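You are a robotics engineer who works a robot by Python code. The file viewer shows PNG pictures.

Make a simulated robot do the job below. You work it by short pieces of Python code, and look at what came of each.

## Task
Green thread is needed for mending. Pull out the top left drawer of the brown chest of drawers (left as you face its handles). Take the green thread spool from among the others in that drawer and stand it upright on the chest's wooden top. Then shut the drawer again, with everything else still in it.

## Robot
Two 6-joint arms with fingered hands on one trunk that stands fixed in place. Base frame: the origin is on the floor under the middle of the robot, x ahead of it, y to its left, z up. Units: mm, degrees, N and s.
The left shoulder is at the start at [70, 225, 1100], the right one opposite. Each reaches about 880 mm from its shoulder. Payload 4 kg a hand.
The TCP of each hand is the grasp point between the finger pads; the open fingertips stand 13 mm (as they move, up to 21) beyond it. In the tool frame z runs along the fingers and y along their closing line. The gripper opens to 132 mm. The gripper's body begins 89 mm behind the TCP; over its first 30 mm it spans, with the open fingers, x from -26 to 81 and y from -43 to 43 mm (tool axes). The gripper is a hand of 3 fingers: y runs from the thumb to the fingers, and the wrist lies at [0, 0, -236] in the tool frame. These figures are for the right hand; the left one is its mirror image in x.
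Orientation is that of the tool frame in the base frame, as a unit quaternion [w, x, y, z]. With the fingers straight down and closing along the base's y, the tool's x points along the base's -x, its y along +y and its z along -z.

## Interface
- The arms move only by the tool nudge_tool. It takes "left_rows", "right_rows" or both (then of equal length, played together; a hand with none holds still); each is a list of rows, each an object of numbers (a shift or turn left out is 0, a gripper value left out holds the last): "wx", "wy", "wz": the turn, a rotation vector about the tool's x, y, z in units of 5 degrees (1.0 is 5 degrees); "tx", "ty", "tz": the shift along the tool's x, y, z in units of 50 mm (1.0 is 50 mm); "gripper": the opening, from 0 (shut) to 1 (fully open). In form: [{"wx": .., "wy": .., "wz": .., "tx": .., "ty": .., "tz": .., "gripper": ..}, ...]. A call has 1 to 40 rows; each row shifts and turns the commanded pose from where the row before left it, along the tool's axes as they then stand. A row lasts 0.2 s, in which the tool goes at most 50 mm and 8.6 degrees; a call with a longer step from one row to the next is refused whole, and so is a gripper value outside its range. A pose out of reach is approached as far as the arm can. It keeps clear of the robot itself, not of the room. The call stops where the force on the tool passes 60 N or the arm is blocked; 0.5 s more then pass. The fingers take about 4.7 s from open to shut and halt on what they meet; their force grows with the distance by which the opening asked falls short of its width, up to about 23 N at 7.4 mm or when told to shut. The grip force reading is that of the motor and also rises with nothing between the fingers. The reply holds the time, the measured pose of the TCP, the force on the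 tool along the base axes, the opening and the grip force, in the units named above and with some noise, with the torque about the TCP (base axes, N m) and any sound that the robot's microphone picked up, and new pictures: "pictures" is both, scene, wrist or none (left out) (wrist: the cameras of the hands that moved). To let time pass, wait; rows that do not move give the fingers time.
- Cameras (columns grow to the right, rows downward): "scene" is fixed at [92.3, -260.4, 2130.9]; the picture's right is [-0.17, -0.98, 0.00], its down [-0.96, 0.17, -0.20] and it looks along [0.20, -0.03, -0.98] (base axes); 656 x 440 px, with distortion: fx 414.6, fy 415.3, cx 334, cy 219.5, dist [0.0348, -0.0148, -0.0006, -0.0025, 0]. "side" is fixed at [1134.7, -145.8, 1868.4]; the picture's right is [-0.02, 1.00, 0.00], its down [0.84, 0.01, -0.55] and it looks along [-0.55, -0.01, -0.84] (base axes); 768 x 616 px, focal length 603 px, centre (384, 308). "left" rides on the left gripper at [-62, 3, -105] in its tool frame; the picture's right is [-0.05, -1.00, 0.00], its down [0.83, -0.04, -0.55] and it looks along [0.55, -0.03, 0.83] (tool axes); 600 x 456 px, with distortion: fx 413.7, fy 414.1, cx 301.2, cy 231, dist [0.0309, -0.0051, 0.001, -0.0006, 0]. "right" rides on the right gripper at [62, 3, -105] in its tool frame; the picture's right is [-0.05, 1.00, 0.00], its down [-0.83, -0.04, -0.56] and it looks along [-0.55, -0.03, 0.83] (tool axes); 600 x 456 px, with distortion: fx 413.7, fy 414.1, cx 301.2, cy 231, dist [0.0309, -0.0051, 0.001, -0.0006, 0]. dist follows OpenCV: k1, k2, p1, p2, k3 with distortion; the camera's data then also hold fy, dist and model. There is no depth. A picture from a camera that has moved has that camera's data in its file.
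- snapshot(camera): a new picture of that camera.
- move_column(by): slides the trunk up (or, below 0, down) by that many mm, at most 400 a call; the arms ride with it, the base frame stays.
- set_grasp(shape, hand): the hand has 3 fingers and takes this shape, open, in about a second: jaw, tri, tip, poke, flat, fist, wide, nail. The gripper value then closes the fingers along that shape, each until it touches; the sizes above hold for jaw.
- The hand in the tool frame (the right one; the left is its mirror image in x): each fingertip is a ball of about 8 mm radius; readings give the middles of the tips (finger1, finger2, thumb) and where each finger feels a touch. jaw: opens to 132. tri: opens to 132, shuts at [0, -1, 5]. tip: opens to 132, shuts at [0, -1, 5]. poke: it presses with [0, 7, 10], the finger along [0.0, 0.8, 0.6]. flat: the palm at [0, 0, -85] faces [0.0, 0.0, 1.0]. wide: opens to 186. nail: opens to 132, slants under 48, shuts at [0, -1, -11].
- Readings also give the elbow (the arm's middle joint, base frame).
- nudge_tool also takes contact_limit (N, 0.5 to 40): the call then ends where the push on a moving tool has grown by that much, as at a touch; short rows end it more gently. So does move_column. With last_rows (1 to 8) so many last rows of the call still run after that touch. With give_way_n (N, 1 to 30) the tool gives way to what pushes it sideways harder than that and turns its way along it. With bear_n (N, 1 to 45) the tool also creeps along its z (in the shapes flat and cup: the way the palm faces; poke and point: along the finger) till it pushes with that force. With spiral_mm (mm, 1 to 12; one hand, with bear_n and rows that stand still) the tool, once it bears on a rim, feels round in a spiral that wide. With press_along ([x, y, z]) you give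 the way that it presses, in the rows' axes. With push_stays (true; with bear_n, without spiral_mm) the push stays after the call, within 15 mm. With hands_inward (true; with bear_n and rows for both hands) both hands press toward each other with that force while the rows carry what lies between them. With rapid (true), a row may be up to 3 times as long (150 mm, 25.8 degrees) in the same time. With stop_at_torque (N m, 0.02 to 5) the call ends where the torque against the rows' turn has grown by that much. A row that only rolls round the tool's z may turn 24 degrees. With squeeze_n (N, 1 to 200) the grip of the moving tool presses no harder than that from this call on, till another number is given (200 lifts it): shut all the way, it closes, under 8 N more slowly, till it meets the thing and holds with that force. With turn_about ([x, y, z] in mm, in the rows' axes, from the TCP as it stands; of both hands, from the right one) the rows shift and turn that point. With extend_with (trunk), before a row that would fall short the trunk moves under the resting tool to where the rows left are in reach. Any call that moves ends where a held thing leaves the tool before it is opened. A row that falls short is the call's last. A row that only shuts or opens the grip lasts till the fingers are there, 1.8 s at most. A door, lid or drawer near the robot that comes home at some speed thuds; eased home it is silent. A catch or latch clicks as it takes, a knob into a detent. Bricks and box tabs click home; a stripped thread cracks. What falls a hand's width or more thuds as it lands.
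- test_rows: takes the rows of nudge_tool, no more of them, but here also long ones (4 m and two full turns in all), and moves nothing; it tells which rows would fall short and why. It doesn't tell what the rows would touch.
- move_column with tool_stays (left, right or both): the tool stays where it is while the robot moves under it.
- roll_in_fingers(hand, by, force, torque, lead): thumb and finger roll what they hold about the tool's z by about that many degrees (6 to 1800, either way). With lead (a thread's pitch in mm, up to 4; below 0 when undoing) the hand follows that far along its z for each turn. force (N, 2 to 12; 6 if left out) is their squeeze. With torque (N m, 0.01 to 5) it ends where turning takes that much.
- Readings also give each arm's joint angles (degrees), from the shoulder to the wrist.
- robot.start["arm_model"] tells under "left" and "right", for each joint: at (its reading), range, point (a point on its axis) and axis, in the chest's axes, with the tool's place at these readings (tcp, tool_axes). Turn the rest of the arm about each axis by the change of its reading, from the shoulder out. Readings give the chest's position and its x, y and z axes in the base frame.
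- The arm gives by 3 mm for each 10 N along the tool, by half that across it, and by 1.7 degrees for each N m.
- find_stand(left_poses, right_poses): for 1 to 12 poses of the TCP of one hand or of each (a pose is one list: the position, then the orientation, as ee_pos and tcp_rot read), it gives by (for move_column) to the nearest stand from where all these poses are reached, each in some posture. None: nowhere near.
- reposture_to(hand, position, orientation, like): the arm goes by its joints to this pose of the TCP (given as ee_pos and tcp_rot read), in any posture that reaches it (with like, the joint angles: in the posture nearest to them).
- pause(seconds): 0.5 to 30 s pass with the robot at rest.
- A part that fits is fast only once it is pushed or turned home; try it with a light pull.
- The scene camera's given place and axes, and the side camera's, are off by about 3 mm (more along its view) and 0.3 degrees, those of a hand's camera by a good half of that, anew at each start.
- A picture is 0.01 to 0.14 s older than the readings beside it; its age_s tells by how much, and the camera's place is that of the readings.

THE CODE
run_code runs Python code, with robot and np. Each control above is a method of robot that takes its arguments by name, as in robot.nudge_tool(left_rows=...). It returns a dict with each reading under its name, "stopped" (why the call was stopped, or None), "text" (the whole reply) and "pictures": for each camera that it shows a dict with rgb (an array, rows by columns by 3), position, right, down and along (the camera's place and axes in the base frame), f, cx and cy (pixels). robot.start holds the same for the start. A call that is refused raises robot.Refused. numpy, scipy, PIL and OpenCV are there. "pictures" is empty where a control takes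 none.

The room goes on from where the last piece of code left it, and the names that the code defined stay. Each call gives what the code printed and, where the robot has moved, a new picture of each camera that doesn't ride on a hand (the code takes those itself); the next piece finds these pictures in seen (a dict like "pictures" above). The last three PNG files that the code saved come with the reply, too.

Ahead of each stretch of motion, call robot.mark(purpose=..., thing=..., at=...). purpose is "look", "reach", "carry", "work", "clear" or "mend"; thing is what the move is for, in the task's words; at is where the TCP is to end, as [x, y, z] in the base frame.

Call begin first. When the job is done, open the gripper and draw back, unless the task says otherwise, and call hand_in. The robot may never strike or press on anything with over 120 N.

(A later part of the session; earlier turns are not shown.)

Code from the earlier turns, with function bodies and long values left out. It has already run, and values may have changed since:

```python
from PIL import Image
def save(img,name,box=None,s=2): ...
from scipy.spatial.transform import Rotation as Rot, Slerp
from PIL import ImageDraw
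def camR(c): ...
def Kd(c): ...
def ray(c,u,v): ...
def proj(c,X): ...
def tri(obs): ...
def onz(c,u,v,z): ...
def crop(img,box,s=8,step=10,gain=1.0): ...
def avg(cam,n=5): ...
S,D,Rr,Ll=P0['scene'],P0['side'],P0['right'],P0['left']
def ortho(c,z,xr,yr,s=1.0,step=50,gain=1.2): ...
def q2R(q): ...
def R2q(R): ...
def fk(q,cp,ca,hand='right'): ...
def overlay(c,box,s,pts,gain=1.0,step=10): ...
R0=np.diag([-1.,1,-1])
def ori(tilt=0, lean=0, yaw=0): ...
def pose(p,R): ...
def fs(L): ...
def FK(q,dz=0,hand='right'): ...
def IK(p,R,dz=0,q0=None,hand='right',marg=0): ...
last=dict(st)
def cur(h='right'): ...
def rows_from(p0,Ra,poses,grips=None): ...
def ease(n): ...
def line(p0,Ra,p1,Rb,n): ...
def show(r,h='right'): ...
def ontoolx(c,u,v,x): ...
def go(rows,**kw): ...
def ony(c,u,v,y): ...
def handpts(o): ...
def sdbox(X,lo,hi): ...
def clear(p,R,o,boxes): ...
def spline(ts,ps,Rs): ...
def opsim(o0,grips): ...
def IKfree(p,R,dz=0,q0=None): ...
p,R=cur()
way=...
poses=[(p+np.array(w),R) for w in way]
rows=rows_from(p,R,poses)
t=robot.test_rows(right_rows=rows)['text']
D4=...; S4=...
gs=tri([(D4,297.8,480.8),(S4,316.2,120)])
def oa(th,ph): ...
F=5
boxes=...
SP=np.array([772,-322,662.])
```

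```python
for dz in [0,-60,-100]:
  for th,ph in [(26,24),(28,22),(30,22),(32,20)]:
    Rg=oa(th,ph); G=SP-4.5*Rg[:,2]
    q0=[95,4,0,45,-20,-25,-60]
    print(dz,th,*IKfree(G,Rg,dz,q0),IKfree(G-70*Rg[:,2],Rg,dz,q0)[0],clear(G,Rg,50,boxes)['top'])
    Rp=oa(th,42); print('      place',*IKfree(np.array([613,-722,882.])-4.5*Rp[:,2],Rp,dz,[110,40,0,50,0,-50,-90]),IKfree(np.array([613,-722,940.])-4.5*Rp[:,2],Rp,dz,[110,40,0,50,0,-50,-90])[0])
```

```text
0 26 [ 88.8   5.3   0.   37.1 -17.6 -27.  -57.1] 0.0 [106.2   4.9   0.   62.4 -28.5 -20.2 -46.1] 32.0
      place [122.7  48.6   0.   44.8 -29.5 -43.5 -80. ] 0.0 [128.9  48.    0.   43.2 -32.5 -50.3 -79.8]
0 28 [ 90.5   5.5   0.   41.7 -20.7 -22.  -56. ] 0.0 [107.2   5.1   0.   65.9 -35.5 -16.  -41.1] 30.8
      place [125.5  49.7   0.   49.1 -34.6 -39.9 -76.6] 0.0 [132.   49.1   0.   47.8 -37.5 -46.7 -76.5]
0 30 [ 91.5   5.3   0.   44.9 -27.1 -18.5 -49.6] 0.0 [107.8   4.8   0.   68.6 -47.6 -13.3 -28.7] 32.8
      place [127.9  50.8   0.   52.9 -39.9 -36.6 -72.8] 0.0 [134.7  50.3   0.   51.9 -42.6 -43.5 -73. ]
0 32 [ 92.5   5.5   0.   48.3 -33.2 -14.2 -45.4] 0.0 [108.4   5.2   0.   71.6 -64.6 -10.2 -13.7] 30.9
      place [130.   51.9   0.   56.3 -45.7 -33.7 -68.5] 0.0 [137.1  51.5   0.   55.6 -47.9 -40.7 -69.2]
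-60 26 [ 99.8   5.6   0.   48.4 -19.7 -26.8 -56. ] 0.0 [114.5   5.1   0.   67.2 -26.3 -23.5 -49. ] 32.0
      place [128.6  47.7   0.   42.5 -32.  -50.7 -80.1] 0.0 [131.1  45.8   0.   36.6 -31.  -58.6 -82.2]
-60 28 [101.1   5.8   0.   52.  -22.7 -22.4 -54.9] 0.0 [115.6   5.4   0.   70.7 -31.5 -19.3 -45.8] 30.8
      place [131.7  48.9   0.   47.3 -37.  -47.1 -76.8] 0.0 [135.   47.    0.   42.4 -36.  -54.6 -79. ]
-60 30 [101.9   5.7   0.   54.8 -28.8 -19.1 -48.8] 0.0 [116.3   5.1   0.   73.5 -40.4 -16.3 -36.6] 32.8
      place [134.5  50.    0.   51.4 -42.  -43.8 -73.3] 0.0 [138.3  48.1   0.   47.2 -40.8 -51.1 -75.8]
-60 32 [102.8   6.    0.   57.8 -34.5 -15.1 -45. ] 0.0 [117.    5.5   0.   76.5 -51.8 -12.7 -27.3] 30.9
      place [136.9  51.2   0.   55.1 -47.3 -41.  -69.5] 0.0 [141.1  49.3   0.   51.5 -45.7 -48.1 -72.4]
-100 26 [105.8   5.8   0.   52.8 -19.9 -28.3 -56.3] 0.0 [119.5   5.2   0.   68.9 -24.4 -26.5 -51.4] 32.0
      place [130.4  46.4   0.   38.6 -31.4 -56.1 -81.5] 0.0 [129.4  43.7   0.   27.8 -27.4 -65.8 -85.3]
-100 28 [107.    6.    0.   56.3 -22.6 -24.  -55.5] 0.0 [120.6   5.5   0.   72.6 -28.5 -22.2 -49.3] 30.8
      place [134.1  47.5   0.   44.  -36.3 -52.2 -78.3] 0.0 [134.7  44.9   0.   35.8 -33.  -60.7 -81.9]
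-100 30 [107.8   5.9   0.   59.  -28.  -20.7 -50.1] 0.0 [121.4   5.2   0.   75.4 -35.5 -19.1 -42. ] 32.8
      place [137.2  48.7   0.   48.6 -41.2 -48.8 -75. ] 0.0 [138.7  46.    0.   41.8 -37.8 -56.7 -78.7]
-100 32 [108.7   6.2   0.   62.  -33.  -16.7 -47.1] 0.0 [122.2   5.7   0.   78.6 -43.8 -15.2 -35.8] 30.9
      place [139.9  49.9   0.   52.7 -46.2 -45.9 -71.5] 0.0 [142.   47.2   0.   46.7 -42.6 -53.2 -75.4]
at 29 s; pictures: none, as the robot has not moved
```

```python
Rg=oa(28,24); G=SP-4.5*Rg[:,2]; pre=G+np.array([-20,9,58])
p,R=cur()
sl=Slerp([0,1],Rot.from_matrix([R,Rg])); SR=lambda s: sl(s).as_matrix()
poses=spline([0,2,4,6,9,12,15,18],
  [p,[669.5,0,826],[670,-8,858],[673,-42,872],[688,-125,862],[710,-215,818],[735,-285,760],pre],
  [R,R,SR(.03),SR(.13),SR(.38),SR(.66),SR(.9),Rg])
grips=[40/132]*3+[50/132]*15
q=None
for (pp,RR),o in zip(poses,opsim(40,grips)):
    q,e=IKfree(pp,RR,0,q); print(pp.round(0),round(o),clear(pp,RR,o,boxes),q)
rows=rows_from(p,R,poses,grips)
t=robot.test_rows(right_rows=rows_from(p,R,poses+[(G,Rg)]))['text'];print(t)
if t.startswith('every'):
    robot.mark(purpose='reach',thing='green thread spool',at=G.tolist())
    r=go(rows)
    W5=avg('right',4); D5=avg('side',3)
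    pts=[(np.array([[772,-322,681],[772,-322,638]]),'red')]
    overlay(W5,(0,0,600,456),2,pts,step=50,gain=1.2).save('a.png')
    overlay(D5,(250,370,390,530),6,pts,step=20,gain=1.4).save('b.png')
```

```text
[670.   4. 818.] 40 {'panel': -0.8, 'top': 274.8, 'floor': 157.5, 'n1': 279.3, 'n2': 195.1, 'g': 298.7} [113.  -15.2   0.   54.8  33.5 -55.1 -95.1]
[670.   0. 826.] 40 {'panel': 3.1, 'top': 272.9, 'floor': 165.5, 'n1': 280.7, 'n2': 198.8, 'g': 299.8} [114.1 -14.9   0.   55.6  33.6 -55.6 -95.4]
[670.  -3. 842.] 40 {'panel': 6.4, 'top': 274.7, 'floor': 181.3, 'n1': 287.7, 'n2': 209.9, 'g': 306.4} [116.3 -14.8   0.   56.9  33.5 -56.3 -95. ]
[670.  -8. 858.] 40 {'panel': 15.7, 'top': 271.5, 'floor': 197.8, 'n1': 295.0, 'n2': 221.4, 'g': 313.3} [118.9 -14.7   0.   58.6  33.2 -56.6 -94.4]
[671. -21. 867.] 46 {'panel': 34.3, 'top': 258.4, 'floor': 206.8, 'n1': 291.5, 'n2': 217.0, 'g': 309.9} [121.2 -14.    0.   61.3  32.3 -55.4 -94.1]
[673. -42. 872.] 50 {'panel': 39.1, 'top': 238.7, 'floor': 211.4, 'n1': 281.4, 'n2': 206.6, 'g': 300.3} [123.4 -12.8   0.   64.6  30.7 -52.8 -93.8]
[677. -66. 871.] 50 {'panel': 39.9, 'top': 216.0, 'floor': 211.1, 'n1': 266.4, 'n2': 193.0, 'g': 283.8} [124.9 -11.3   0.   67.7  28.3 -49.4 -93. ]
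[682. -95. 867.] 50 {'panel': 52.9, 'top': 188.9, 'floor': 208.7, 'n1': 243.7, 'n2': 178.1, 'g': 259.9} [125.8  -9.3   0.   70.5  24.9 -45.3 -91.5]
[ 688. -125.  862.] 50 {'panel': 74.6, 'top': 161.2, 'floor': 204.9, 'n1': 221.3, 'n2': 165.2, 'g': 235.8} [126.3  -7.2   0.   72.7  20.8 -41.2 -89.2]
[ 695. -155.  852.] 50 {'panel': 95.3, 'top': 132.2, 'floor': 196.0, 'n1': 196.6, 'n2': 151.7, 'g': 208.9} [125.9  -4.9   0.   74.3  15.9 -36.6 -86.1]
[ 702. -186.  836.] 50 {'panel': 118.1, 'top': 101.9, 'floor': 181.0, 'n1': 169.0, 'n2': 137.7, 'g': 178.2} [124.4  -2.6   0.   75.1   9.9 -31.8 -81.8]
[ 710. -215.  818.] 50 {'panel': 138.6, 'top': 75.5, 'floor': 164.6, 'n1': 144.1, 'n2': 128.6, 'g': 149.0} [122.1  -0.6   0.   74.8   3.  -27.5 -76.3]
[ 719. -242.  799.] 50 {'panel': 159.6, 'top': 51.6, 'floor': 146.5, 'n1': 122.4, 'n2': 111.0, 'g': 120.7} [119.3   1.2   0.   73.6  -5.1 -23.9 -69.1]
[ 727. -267.  778.] 50 {'panel': 182.1, 'top': 32.1, 'floor': 124.2, 'n1': 104.5, 'n2': 99.5, 'g': 93.6} [115.7   2.8   0.   71.4 -14.3 -21.  -60.4]
[ 735. -285.  760.] 50 {'panel': 198.7, 'top': 27.6, 'floor': 105.4, 'n1': 94.3, 'n2': 96.0, 'g': 73.1} [112.3   3.7   0.   68.6 -21.8 -19.5 -53.1]
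[ 742. -298.  744.] 50 {'panel': 210.5, 'top': 28.5, 'floor': 88.8, 'n1': 89.1, 'n2': 96.5, 'g': 57.0} [109.1   4.3   0.   65.5 -27.2 -18.9 -47.8]
[ 748. -308.  730.] 50 {'panel': 219.9, 'top': 22.8, 'floor': 74.2, 'n1': 87.1, 'n2': 97.2, 'g': 44.6} [106.1   4.7   0.   62.4 -31.1 -18.7 -43.7]
[ 750. -312.  724.] 50 {'panel': 223.7, 'top': 20.8, 'floor': 67.9, 'n1': 86.6, 'n2': 97.6, 'g': 39.4} [104.7   4.8   0.   60.9 -32.5 -18.7 -42.2]
every row is in reach
right fingertips at the last pose, as now bent (base frame): [[775.0, -287.0, 656.0], [794.0, -296.0, 667.0], [760.0, -346.0, 662.0]]
time_s: 32.8
right_ee_pos: [751.5, -307.1, 721.8]
right_tcp_rot: [0.235, 0.202, 0.95, -0.044]
right_ft_force: [-0.2, 0.0, -1.0]
right_wrist_torque: [0.0, 0.0, -0.02]
right_opening: 49.4
right_grasp_force: 0.1
right_shape: jaw
right_fingertips: [[11.6, 32.7, 4.5], [-12.5, 31.5, 5.5], [0.8, -34.3, 3.5]]
right_joint angles: [104.2, 4.5, 0.0, 60.0, -30.0, -18.9, -44.2]
right_elbow: [389.1, -252.3, 1149.0]
right joints allow a turn about the tool's z of: [220.0, -120.0]
trunk travel left (down, up): [-633.0, 207.0]
chest position: [21.3, -0.6, 1100.8]
at 33 s; pictures: scene, side, a.png, b.png
```

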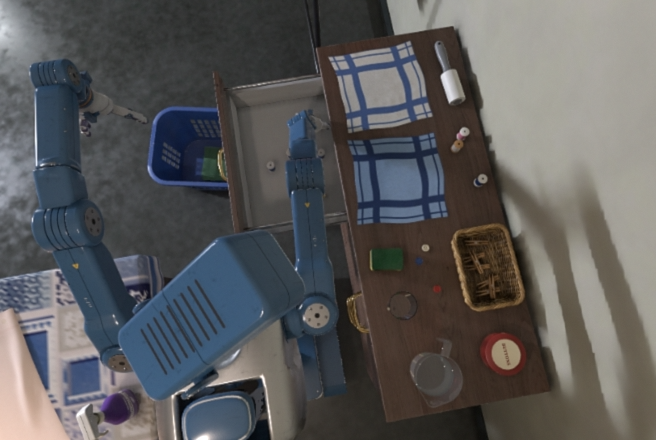

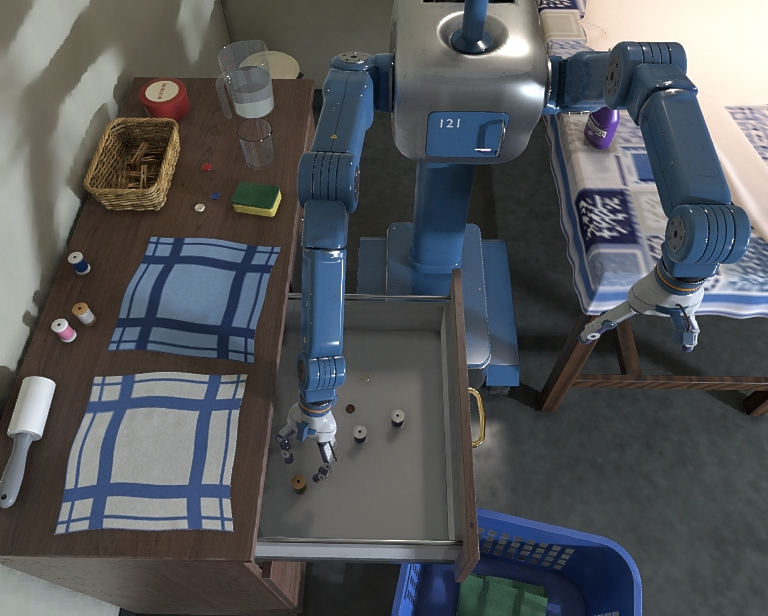

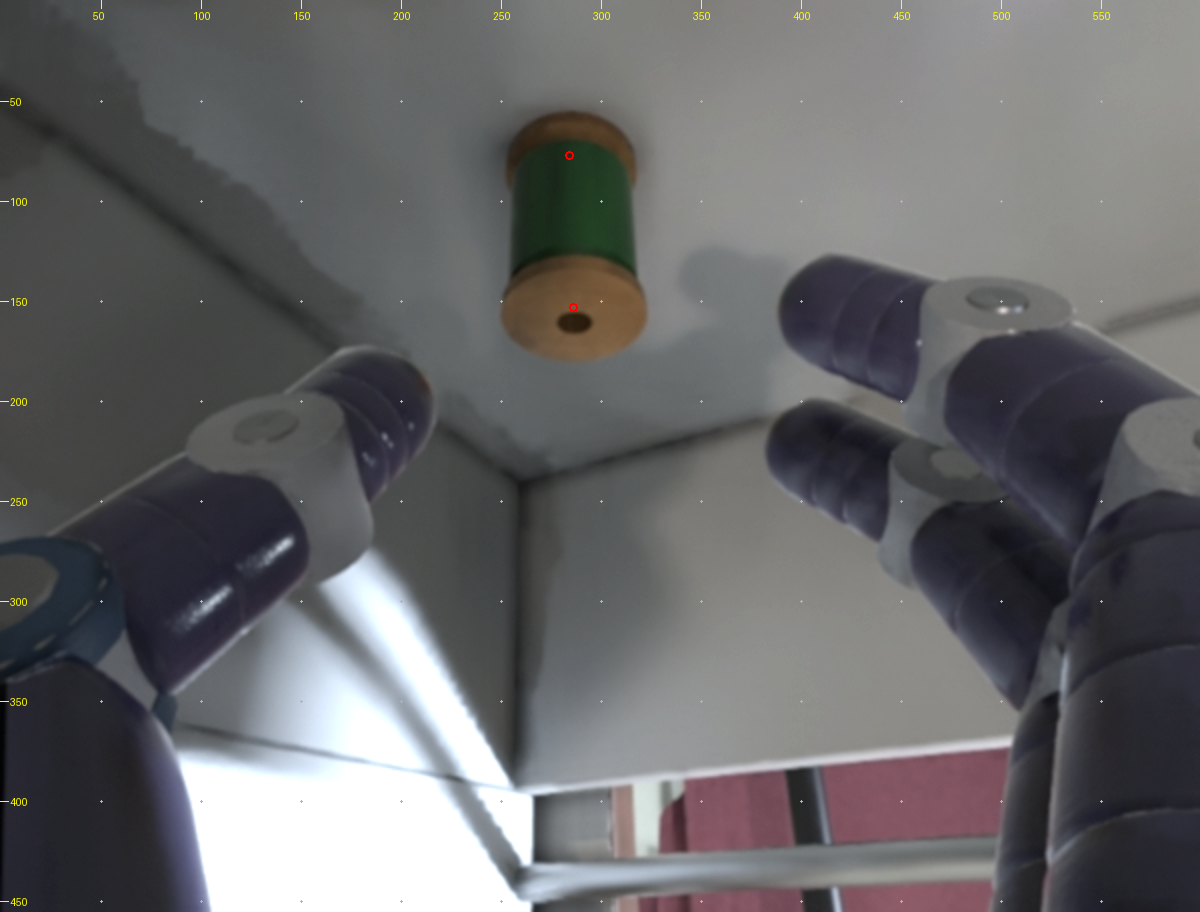

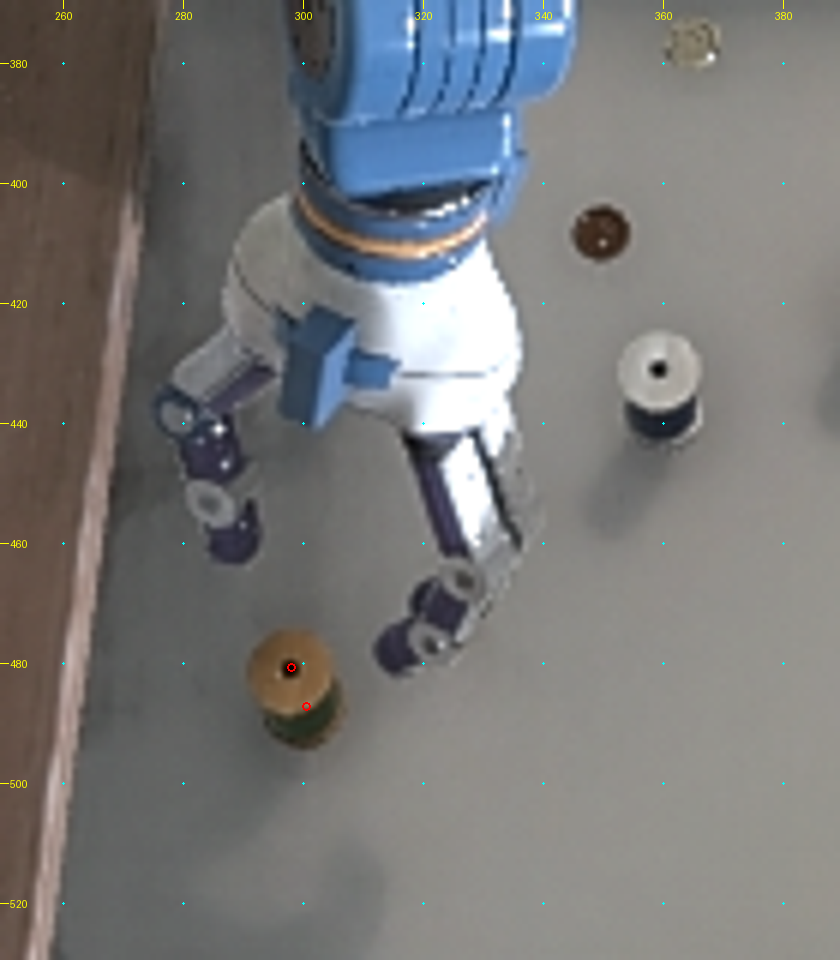

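```python
T,e=tri([(W5,286.5,160.5),(D5,297.8,480.8)]);print(T,e)
def circ(c,r,ax=(0,0,1),n=60):
    ax=np.array(ax,float);ax/=np.linalg.norm(ax);u=np.cross(ax,[0,1,0]);u/=np.linalg.norm(u);v=np.cross(ax,u)
    a=np.linspace(0,2*np.pi,n);return np.array(c)+r*(np.outer(np.cos(a),u)+np.outer(np.sin(a),v))
def drawc(c,box,s,curves,gain=1.5):
    im=crop(c['rgb'],box,s,step=20,gain=gain); d=ImageDraw.Draw(im)
    for X in curves:
        d.line([((u-box[0]+.5)*s,(v-box[1]+.5)*s) for u,v in proj(c,X)],fill=(255,0,255),width=1)
    return im
rad=np.linalg.norm(onz(W5,250,158,T[2])-onz(W5,323,158,T[2]))/2; print('radius',rad)
for z in [634,636,638,640]:
    print(z,np.linalg.norm((onz(W5,285,55,z)-T)[:2]))
drawc(W5,(220,40,350,200),6,[circ(T,rad),circ([T[0],T[1],638],rad)]).save('a.png')
```

```text
[ 772.9 -322.3  683.9] [0.0, 0.0]
radius 14.345905339155145
634 9.228217596047473
636 10.878419002777937
638 12.442266674525165
640 14.054536634126329
at 33 s; pictures: a.png
```

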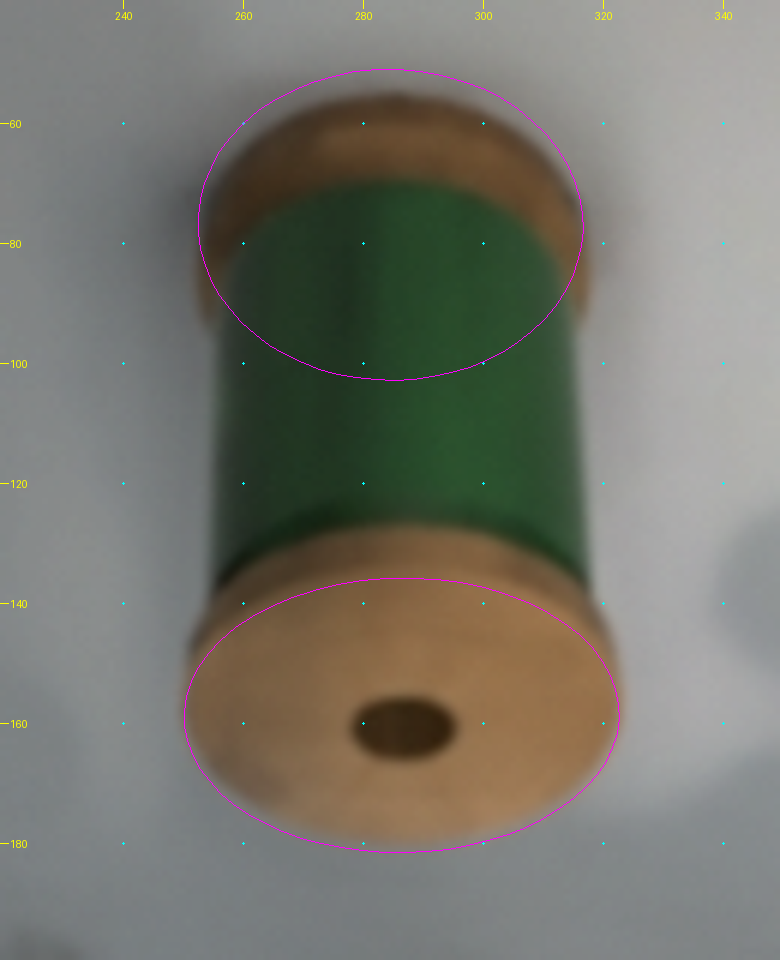

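```python
SP=np.array([772.9,-322.3,664.]); G=SP-4.5*Rg[:,2]-0.3*Rg[:,1]
p,R=cur()
poses=spline([0,4,8],[p,G+[-7,3.3,29],G],[R,Rg,Rg])
rows=rows_from(p,R,poses,[50/132]*4+[44/132]*4)
r=go(rows)
p,R=cur(); print('spool in tool',R.T@(SP-p))
W6=avg('right',3); D6=avg('side',3)
print(tri([(W5,286.5,160.5),(D6,297.8,480.8)]))
drawc(W6,(100,80,500,380),3,[circ(T,rad),circ([T[0],T[1],640.5],rad)]).save('a.png')
overlay(D6,(255,420,355,520),8,[(np.array(last['right_fingertips'])@R.T+p,'red')],step=20,gain=1.6).save('b.png')
```

```text
time_s: 34.9
right_ee_pos: [771.7, -322.8, 670.9]
right_tcp_rot: [0.235, 0.201, 0.95, -0.052]
right_ft_force: [0.2, -0.3, 0.2]
right_wrist_torque: [0.01, -0.05, 0.02]
right_opening: 44.2
right_grasp_force: 0.0
right_shape: jaw
right_fingertips: [[11.4, 30.3, 5.0], [-12.0, 30.5, 4.4], [0.1, -30.6, 5.0]]
right_joint angles: [90.6, 5.2, 0.0, 40.6, -22.0, -23.9, -53.1]
right_elbow: [393.6, -253.9, 1072.0]
right joints allow a turn about the tool's z of: [230.0, -110.0]
trunk travel left (down, up): [-633.0, 207.0]
chest position: [21.4, -0.4, 1100.8]
spool in tool [2.43030685 0.97398659 6.51497957]
(array([ 772.9, -322.3,  683.9]), [0.0, 0.0])
at 35 s; pictures: scene, side, a.png, b.png
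```

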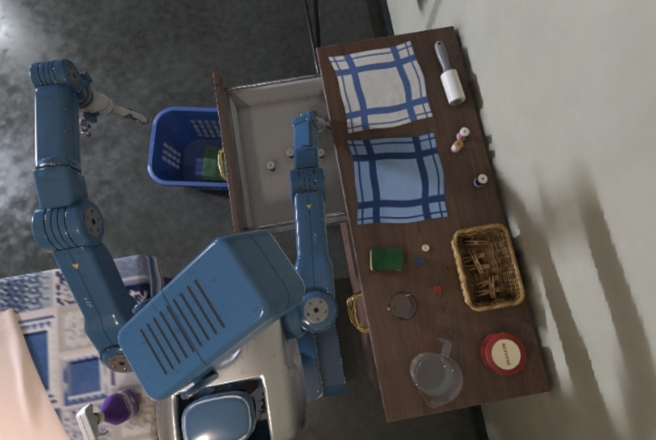

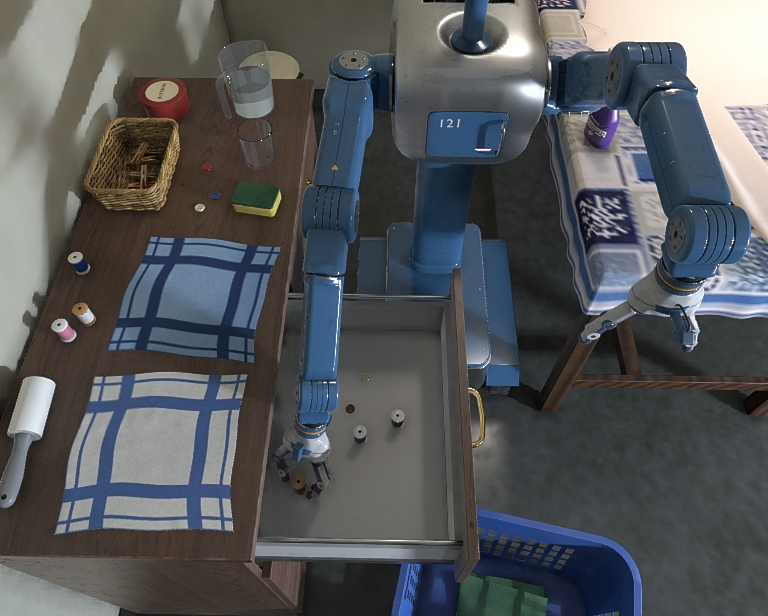

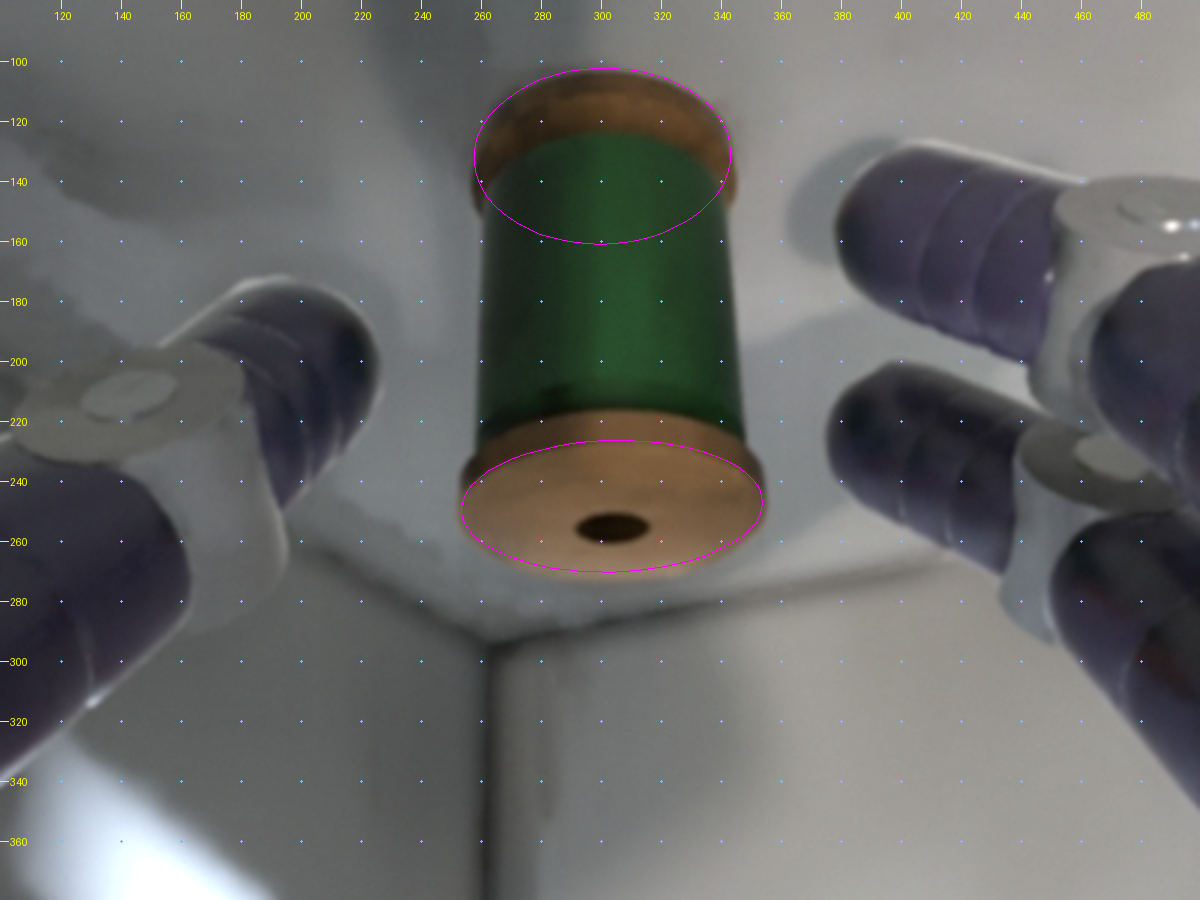

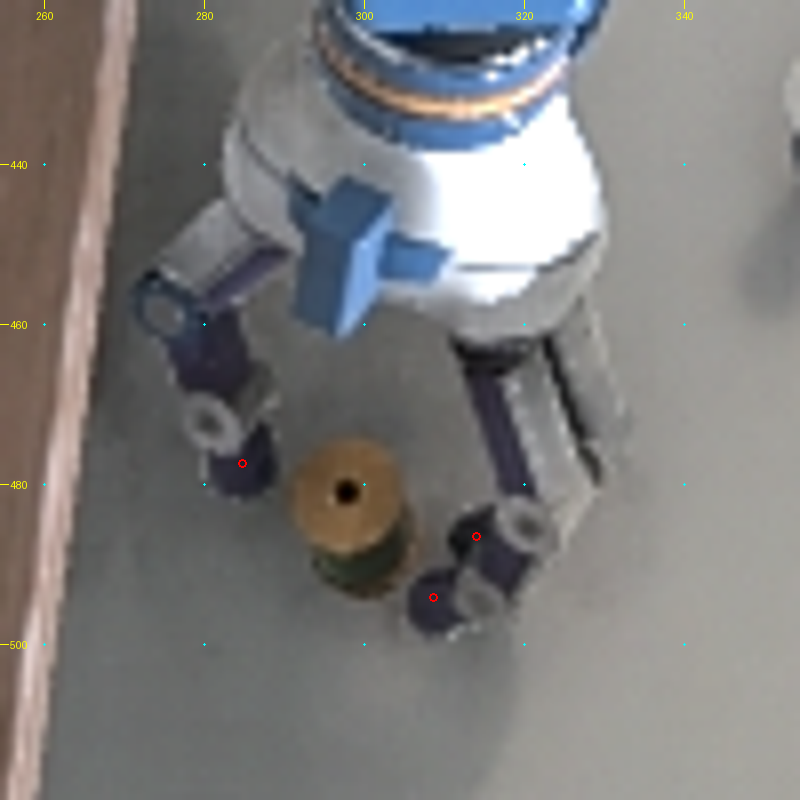

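```python
p,R=cur()
rows=rows_from(p,R,[(p+[0,0,-2],R)],[0.0])+[dict(gripper=0.0)]*6
r=go(rows,squeeze_n=7)
p,R=cur()
W7=avg('right',3)
drawc(W7,(100,80,500,380),3,[circ(T,rad),circ([T[0],T[1],640.5],rad)]).save('a.png')
```

```text
time_s: 36.8
right_ee_pos: [772.0, -321.2, 668.5]
right_tcp_rot: [0.237, 0.201, 0.949, -0.051]
right_ft_force: [0.2, 0.6, 0.7]
right_mean force: [-0.11, -0.1, -0.2]
right_wrist_torque: [0.09, 0.0, -0.04]
right_opening: 9.7
right_grasp_force: 4.1
right_shape: jaw
right_fingertips: [[12.1, 16.1, 5.3], [-12.5, 14.1, 4.8], [-0.1, -11.5, 4.0]]
right_touch: [[8.8, 11.1, 6.2], [-7.6, 9.4, 1.9], [0.6, -3.8, 3.6]]
right_joint angles: [89.9, 5.1, 0.0, 39.6, -21.8, -24.1, -53.2]
right_elbow: [391.5, -250.4, 1070.0]
right joints allow a turn about the tool's z of: [230.0, -110.0]
trunk travel left (down, up): [-633.0, 207.0]
chest position: [21.4, -0.5, 1100.8]
at 37 s; pictures: scene, side, a.png
```

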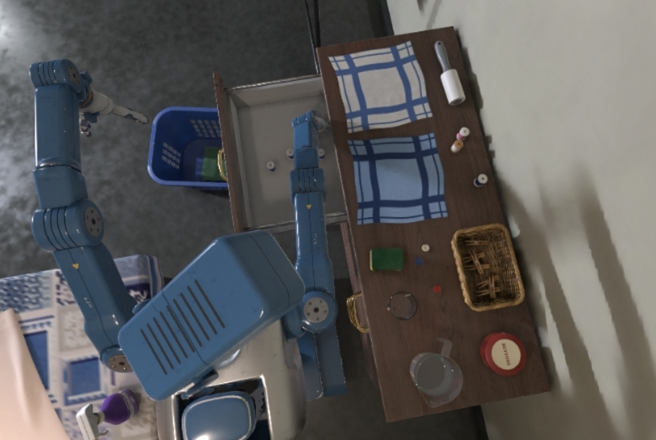

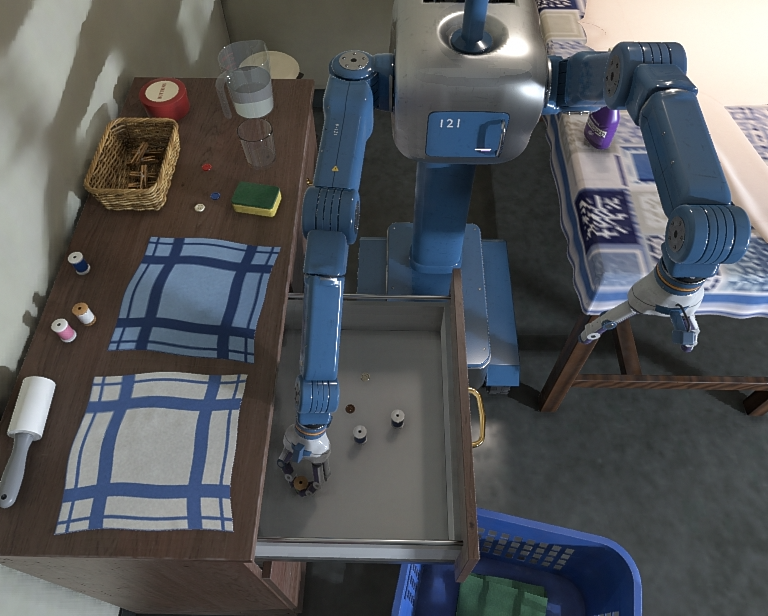

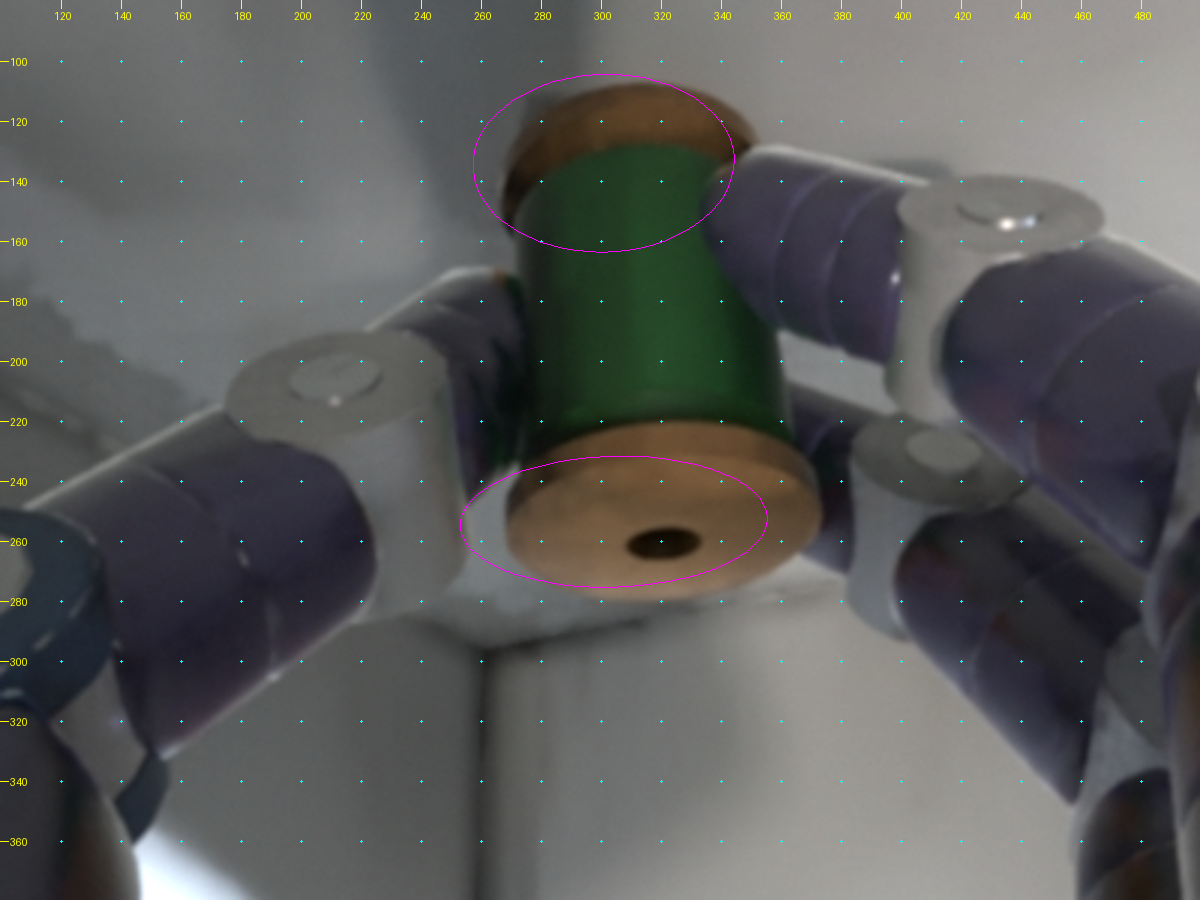

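```python
def pr(r):
    last.update(r); print('\n'.join(l for l in r['text'].split('\n') if not l.startswith('left_') and not l.startswith('chest axes')))
pr(robot.pause(seconds=0.5))
W7=avg('right',4); D7=avg('side',4)
Image.fromarray(np.hstack([np.array(crop(W6['rgb'],(240,90,390,295),4.5,step=10,gain=1.7)),np.array(crop(W7['rgb'],(240,90,390,295),4.5,step=10,gain=1.7))])).save('a.png')
p,R=cur()
overlay(D7,(270,455,330,510),12,[(np.array(last['right_fingertips'])@R.T+p,'red')],step=10,gain=1.8).save('b.png')
```

```text
time_s: 37.3
right_ee_pos: [772.1, -321.1, 668.6]
right_tcp_rot: [0.237, 0.201, 0.949, -0.051]
right_ft_force: [0.1, -0.3, 0.2]
right_mean force: [-0.02, 0.11, 0.09]
right_wrist_torque: [0.02, 0.02, -0.01]
right_opening: 10.7
right_grasp_force: 5.0
right_shape: jaw
right_fingertips: [[12.1, 16.1, 5.3], [-12.1, 14.0, 4.0], [-0.1, -11.5, 4.0]]
right_touch: [[9.1, 11.0, 5.7], [-6.9, 9.1, 0.3], [-0.5, -3.5, 3.0]]
right_joint angles: [89.9, 5.1, 0.0, 39.6, -21.7, -24.1, -53.2]
right_elbow: [391.5, -250.4, 1070.0]
trunk travel left (down, up): [-633.0, 207.0]
chest position: [21.4, -0.5, 1100.8]
at 37 s; pictures: scene, side, a.png, b.png
```

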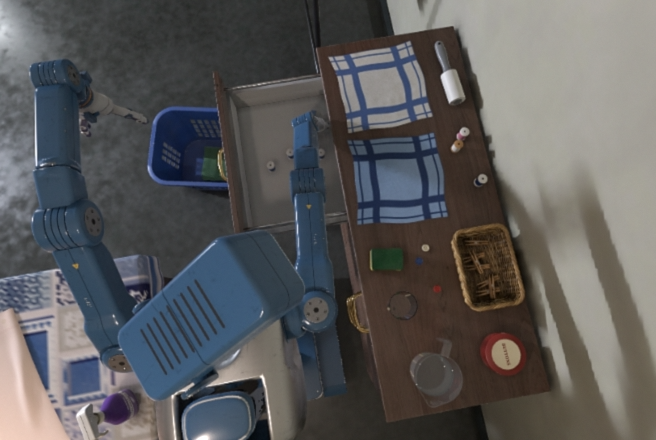

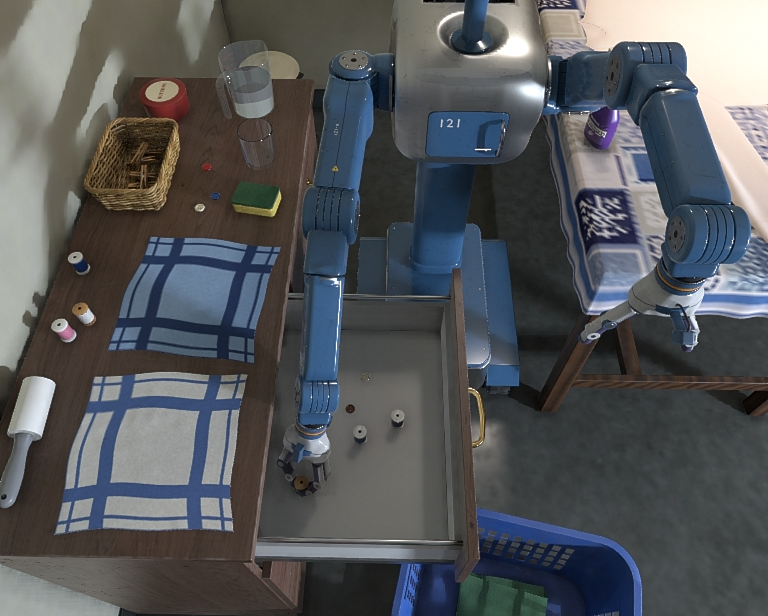

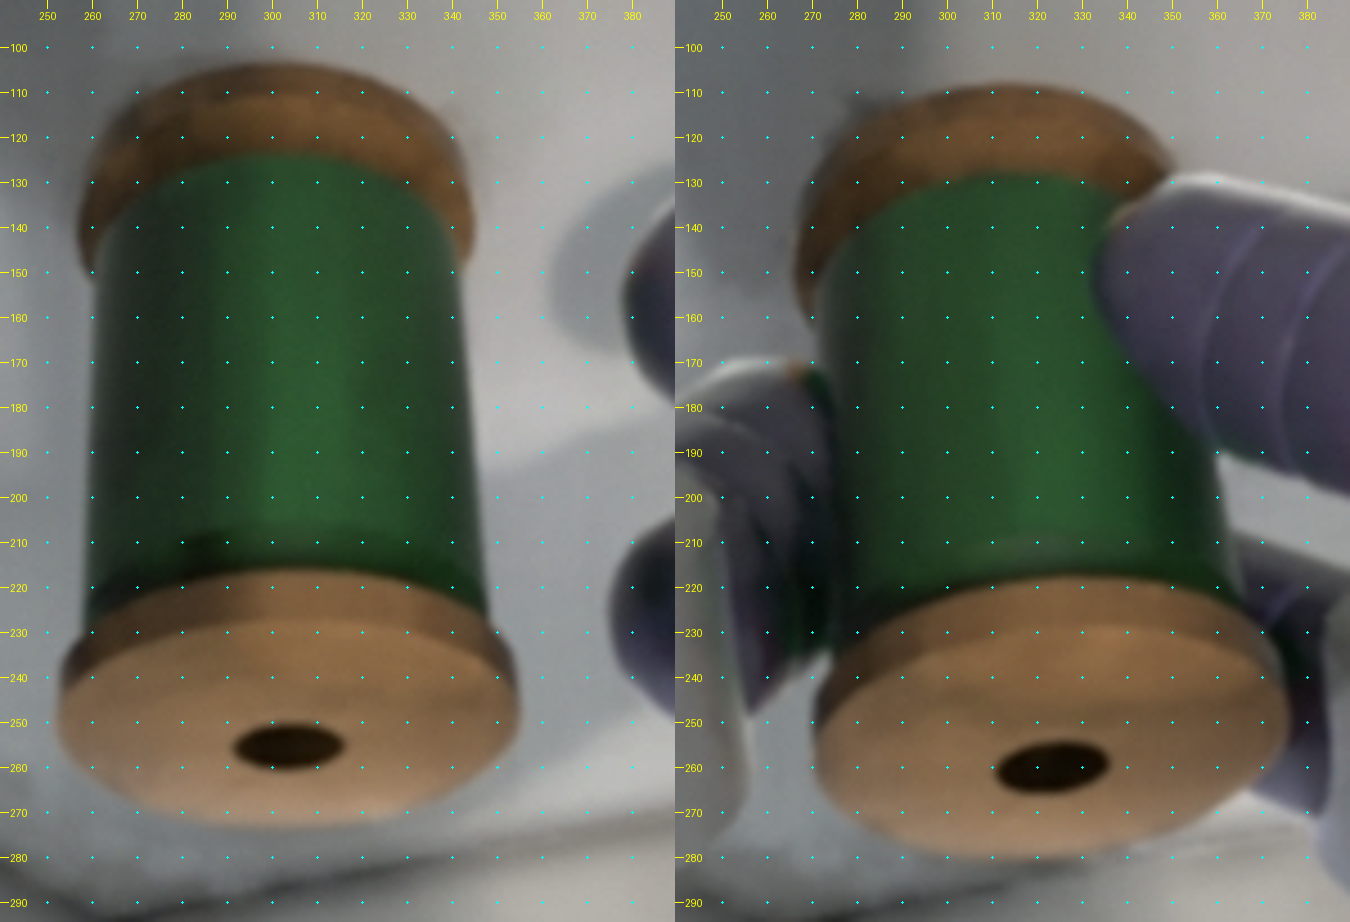

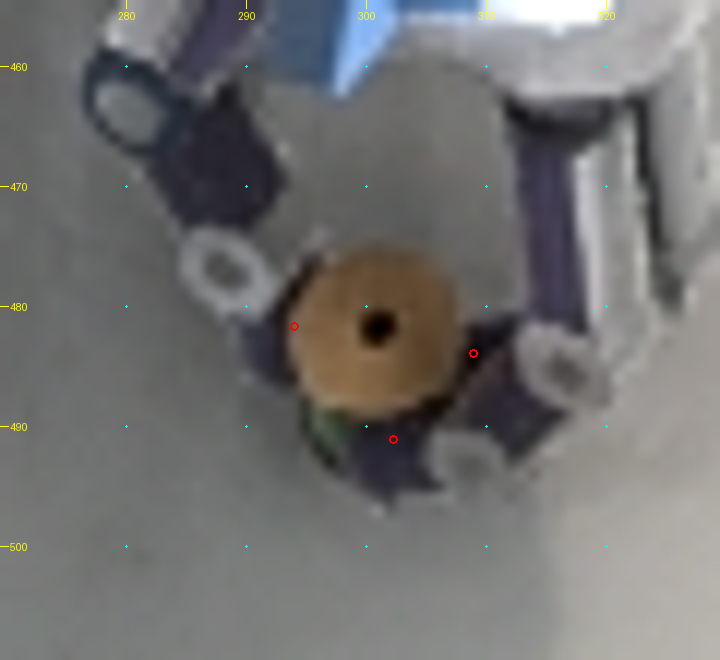

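```python
p,R=cur()
boxes2={'top':boxes['top'],'pink':([551,-767,860],[551,-767,890],15),'white':([512,-741,860],[512,-741,890],15),'roller':([680,-780,885],[900,-780,885],28),'wall':([-500,-900,0],[1500,-845,2000])}
Rp=oa(28,42); PL=np.array([613,-722,858+24.]); Gp=PL-Rp@[0,4.5,4.5]
print(Gp)
poses=spline([0,3,6,9,12,15,18,21,24],
  [p,[766,-314,700],[752,-290,790],[742,-292,890],[730,-345,936],[700,-460,944],[660,-595,938],[622,-695,922],Gp+[0,0,20]],
  [R,oa(28,24),oa(27,24),oa(27,25),oa(27,27),oa(27.5,32),oa(28,38),oa(28,41),Rp])
q=None
for (pp,RR) in poses:
    q,e=IKfree(pp,RR,0,q); print(pp.round(0),clear(pp,RR,14,boxes2),q)
print(clear(Gp,Rp,46,boxes2))
rows=rows_from(p,R,poses)
t=robot.test_rows(right_rows=rows_from(p,R,poses+[(Gp,Rp)]))['text'];print(t, max(np.linalg.norm([r_['tx'],r_['ty'],r_['tz']]) for r_ in rows))
if t.startswith('every'):
    robot.mark(purpose='carry',thing='green thread spool',at=Gp.tolist())
    r=go(rows)
    W8=avg('right',4); D8=avg('side',4); S8=avg('scene',4)
    crop(W8['rgb'],(240,90,390,295),6,step=10,gain=1.4).save('a.png')
    drawc(W8,(0,0,600,456),1.8,[circ([613,-722,858],14.3)],gain=1.1).save('b.png')
    crop(D8['rgb'],(20,290,150,400),8,step=10,gain=1.4).save('c.png')
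```

```text
[ 608.41892814 -723.93053165  885.97326417]
[ 771. -320.  673.] {'top': 33.9, 'pink': 442.6, 'white': 429.2, 'roller': 419.5, 'wall': 479.5} [ 91.4   5.    0.   42.1 -23.1 -23.2 -51.7]
[ 769. -317.  685.] {'top': 30.2, 'pink': 442.6, 'white': 430.9, 'roller': 417.7, 'wall': 482.1} [ 94.3   4.8   0.   46.  -24.7 -22.3 -50. ]
[ 766. -314.  700.] {'top': 25.2, 'pink': 443.1, 'white': 433.0, 'roller': 416.0, 'wall': 485.5} [ 97.7   4.6   0.   50.4 -26.4 -21.7 -48.2]
[ 762. -306.  723.] {'top': 26.6, 'pink': 443.7, 'white': 436.6, 'roller': 416.6, 'wall': 493.3} [102.4   4.    0.   55.6 -27.7 -21.6 -46.4]
[ 757. -295.  756.] {'top': 29.9, 'pink': 446.1, 'white': 438.1, 'roller': 419.4, 'wall': 503.9} [108.2   3.1   0.   61.2 -27.7 -22.6 -45.6]
[ 752. -290.  790.] {'top': 21.3, 'pink': 446.2, 'white': 437.5, 'roller': 419.4, 'wall': 509.2} [113.7   2.6   0.   65.6 -26.8 -23.9 -46.2]
[ 748. -290.  825.] {'top': 21.9, 'pink': 443.9, 'white': 434.9, 'roller': 416.5, 'wall': 509.1} [118.7   2.7   0.   68.7 -25.6 -25.7 -47.5]
[ 745. -291.  862.] {'top': 39.8, 'pink': 442.6, 'white': 433.3, 'roller': 416.0, 'wall': 508.7} [123.5   2.7   0.   70.8 -24.2 -28.3 -49. ]
[ 742. -292.  890.] {'top': 49.0, 'pink': 442.3, 'white': 432.7, 'roller': 417.2, 'wall': 507.9} [127.    2.8   0.   72.1 -23.3 -30.6 -49.9]
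[ 739. -301.  910.] {'top': 55.0, 'pink': 435.2, 'white': 425.7, 'roller': 411.2, 'wall': 499.3} [129.5   3.9   0.   72.9 -23.3 -32.2 -50.8]
[ 735. -321.  927.] {'top': 59.6, 'pink': 418.3, 'white': 409.2, 'roller': 394.8, 'wall': 479.9} [131.5   6.3   0.   73.2 -24.3 -33.7 -52.1]
[ 730. -345.  936.] {'top': 65.2, 'pink': 396.4, 'white': 387.8, 'roller': 373.6, 'wall': 456.3} [132.9   9.3   0.   73.5 -26.2 -34.6 -52.8]
[ 722. -376.  940.] {'top': 63.2, 'pink': 366.6, 'white': 358.5, 'roller': 345.0, 'wall': 425.9} [134.1  13.3   0.   74.1 -29.5 -35.  -52.6]
[ 712. -417.  943.] {'top': 66.0, 'pink': 327.5, 'white': 320.1, 'roller': 307.9, 'wall': 386.4} [135.3  18.5   0.   74.4 -34.  -35.5 -52.3]
[ 700. -460.  944.] {'top': 67.0, 'pink': 286.3, 'white': 279.9, 'roller': 269.4, 'wall': 345.0} [136.3  23.8   0.   73.9 -38.2 -36.3 -52.5]
[ 687. -505.  943.] {'top': 66.1, 'pink': 243.2, 'white': 237.9, 'roller': 230.1, 'wall': 301.8} [136.8  29.3   0.   72.4 -41.9 -37.4 -53.3]
[ 674. -552.  941.] {'top': 63.8, 'pink': 198.0, 'white': 194.4, 'roller': 184.8, 'wall': 256.3} [136.8  34.6   0.   69.6 -44.4 -38.7 -55.3]
[ 660. -595.  938.] {'top': 61.0, 'pink': 157.5, 'white': 155.9, 'roller': 144.7, 'wall': 214.9} [136.4  39.1   0.   66.1 -45.2 -40.  -58.6]
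[ 646. -635.  934.] {'top': 56.7, 'pink': 120.2, 'white': 121.1, 'roller': 109.9, 'wall': 176.2} [135.5  43.    0.   61.9 -44.6 -41.1 -63.1]
[ 632. -671.  928.] {'top': 50.8, 'pink': 86.6, 'white': 91.1, 'roller': 82.2, 'wall': 140.8} [133.8  46.2   0.   57.3 -42.5 -42.  -68.1]
[ 622. -695.  922.] {'top': 45.0, 'pink': 63.6, 'white': 72.6, 'roller': 67.2, 'wall': 117.3} [132.   48.    0.   53.6 -40.2 -42.5 -71.9]
[ 616. -709.  915.] {'top': 38.4, 'pink': 48.1, 'white': 60.8, 'roller': 55.8, 'wall': 103.5} [130.4  49.1   0.   51.4 -38.5 -42.5 -74.2]
[ 610. -720.  909.] {'top': 31.9, 'pink': 35.6, 'white': 51.8, 'roller': 48.0, 'wall': 93.2} [128.9  49.9   0.   49.6 -37.  -42.3 -76. ]
[ 608. -724.  906.] {'top': 28.9, 'pink': 30.3, 'white': 48.2, 'roller': 45.3, 'wall': 89.1} [128.3  50.2   0.   48.9 -36.2 -42.3 -76.7]
{'top': 8.9, 'pink': 7.7, 'white': 30.8, 'roller': 45.6, 'wall': 82.9}
every row is in reach
right fingertips at the last pose, as now bent (base frame): [[608.0, -707.0, 876.0], [622.0, -722.0, 889.0], [598.0, -734.0, 883.0]] 0.9864385767761633
time_s: 42.5
right_ee_pos: [604.5, -724.6, 906.4]
right_tcp_rot: [0.226, 0.348, 0.906, -0.086]
right_ft_force: [0.7, 0.4, -1.2]
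right_wrist_torque: [-0.01, 0.01, 0.0]
right_opening: 9.4
right_grasp_force: 7.2
right_shape: jaw
right_fingertips: [[12.1, 14.8, 5.5], [-11.2, 13.1, 3.5], [-0.1, -11.5, 4.0]]
right_touch: [[9.0, 9.8, 6.6], [-7.0, 10.4, 0.8], [1.0, -3.4, 4.6]]
right_joint angles: [129.3, 50.6, 0.0, 49.8, -37.4, -42.2, -76.2]
right_elbow: [248.3, -474.8, 1208.5]
right joints allow a turn about the tool's z of: [250.0, -90.0]
trunk travel left (down, up): [-633.0, 207.0]
chest position: [21.3, -0.6, 1100.8]
at 42 s; pictures: scene, side, a.png, b.png, c.png
```

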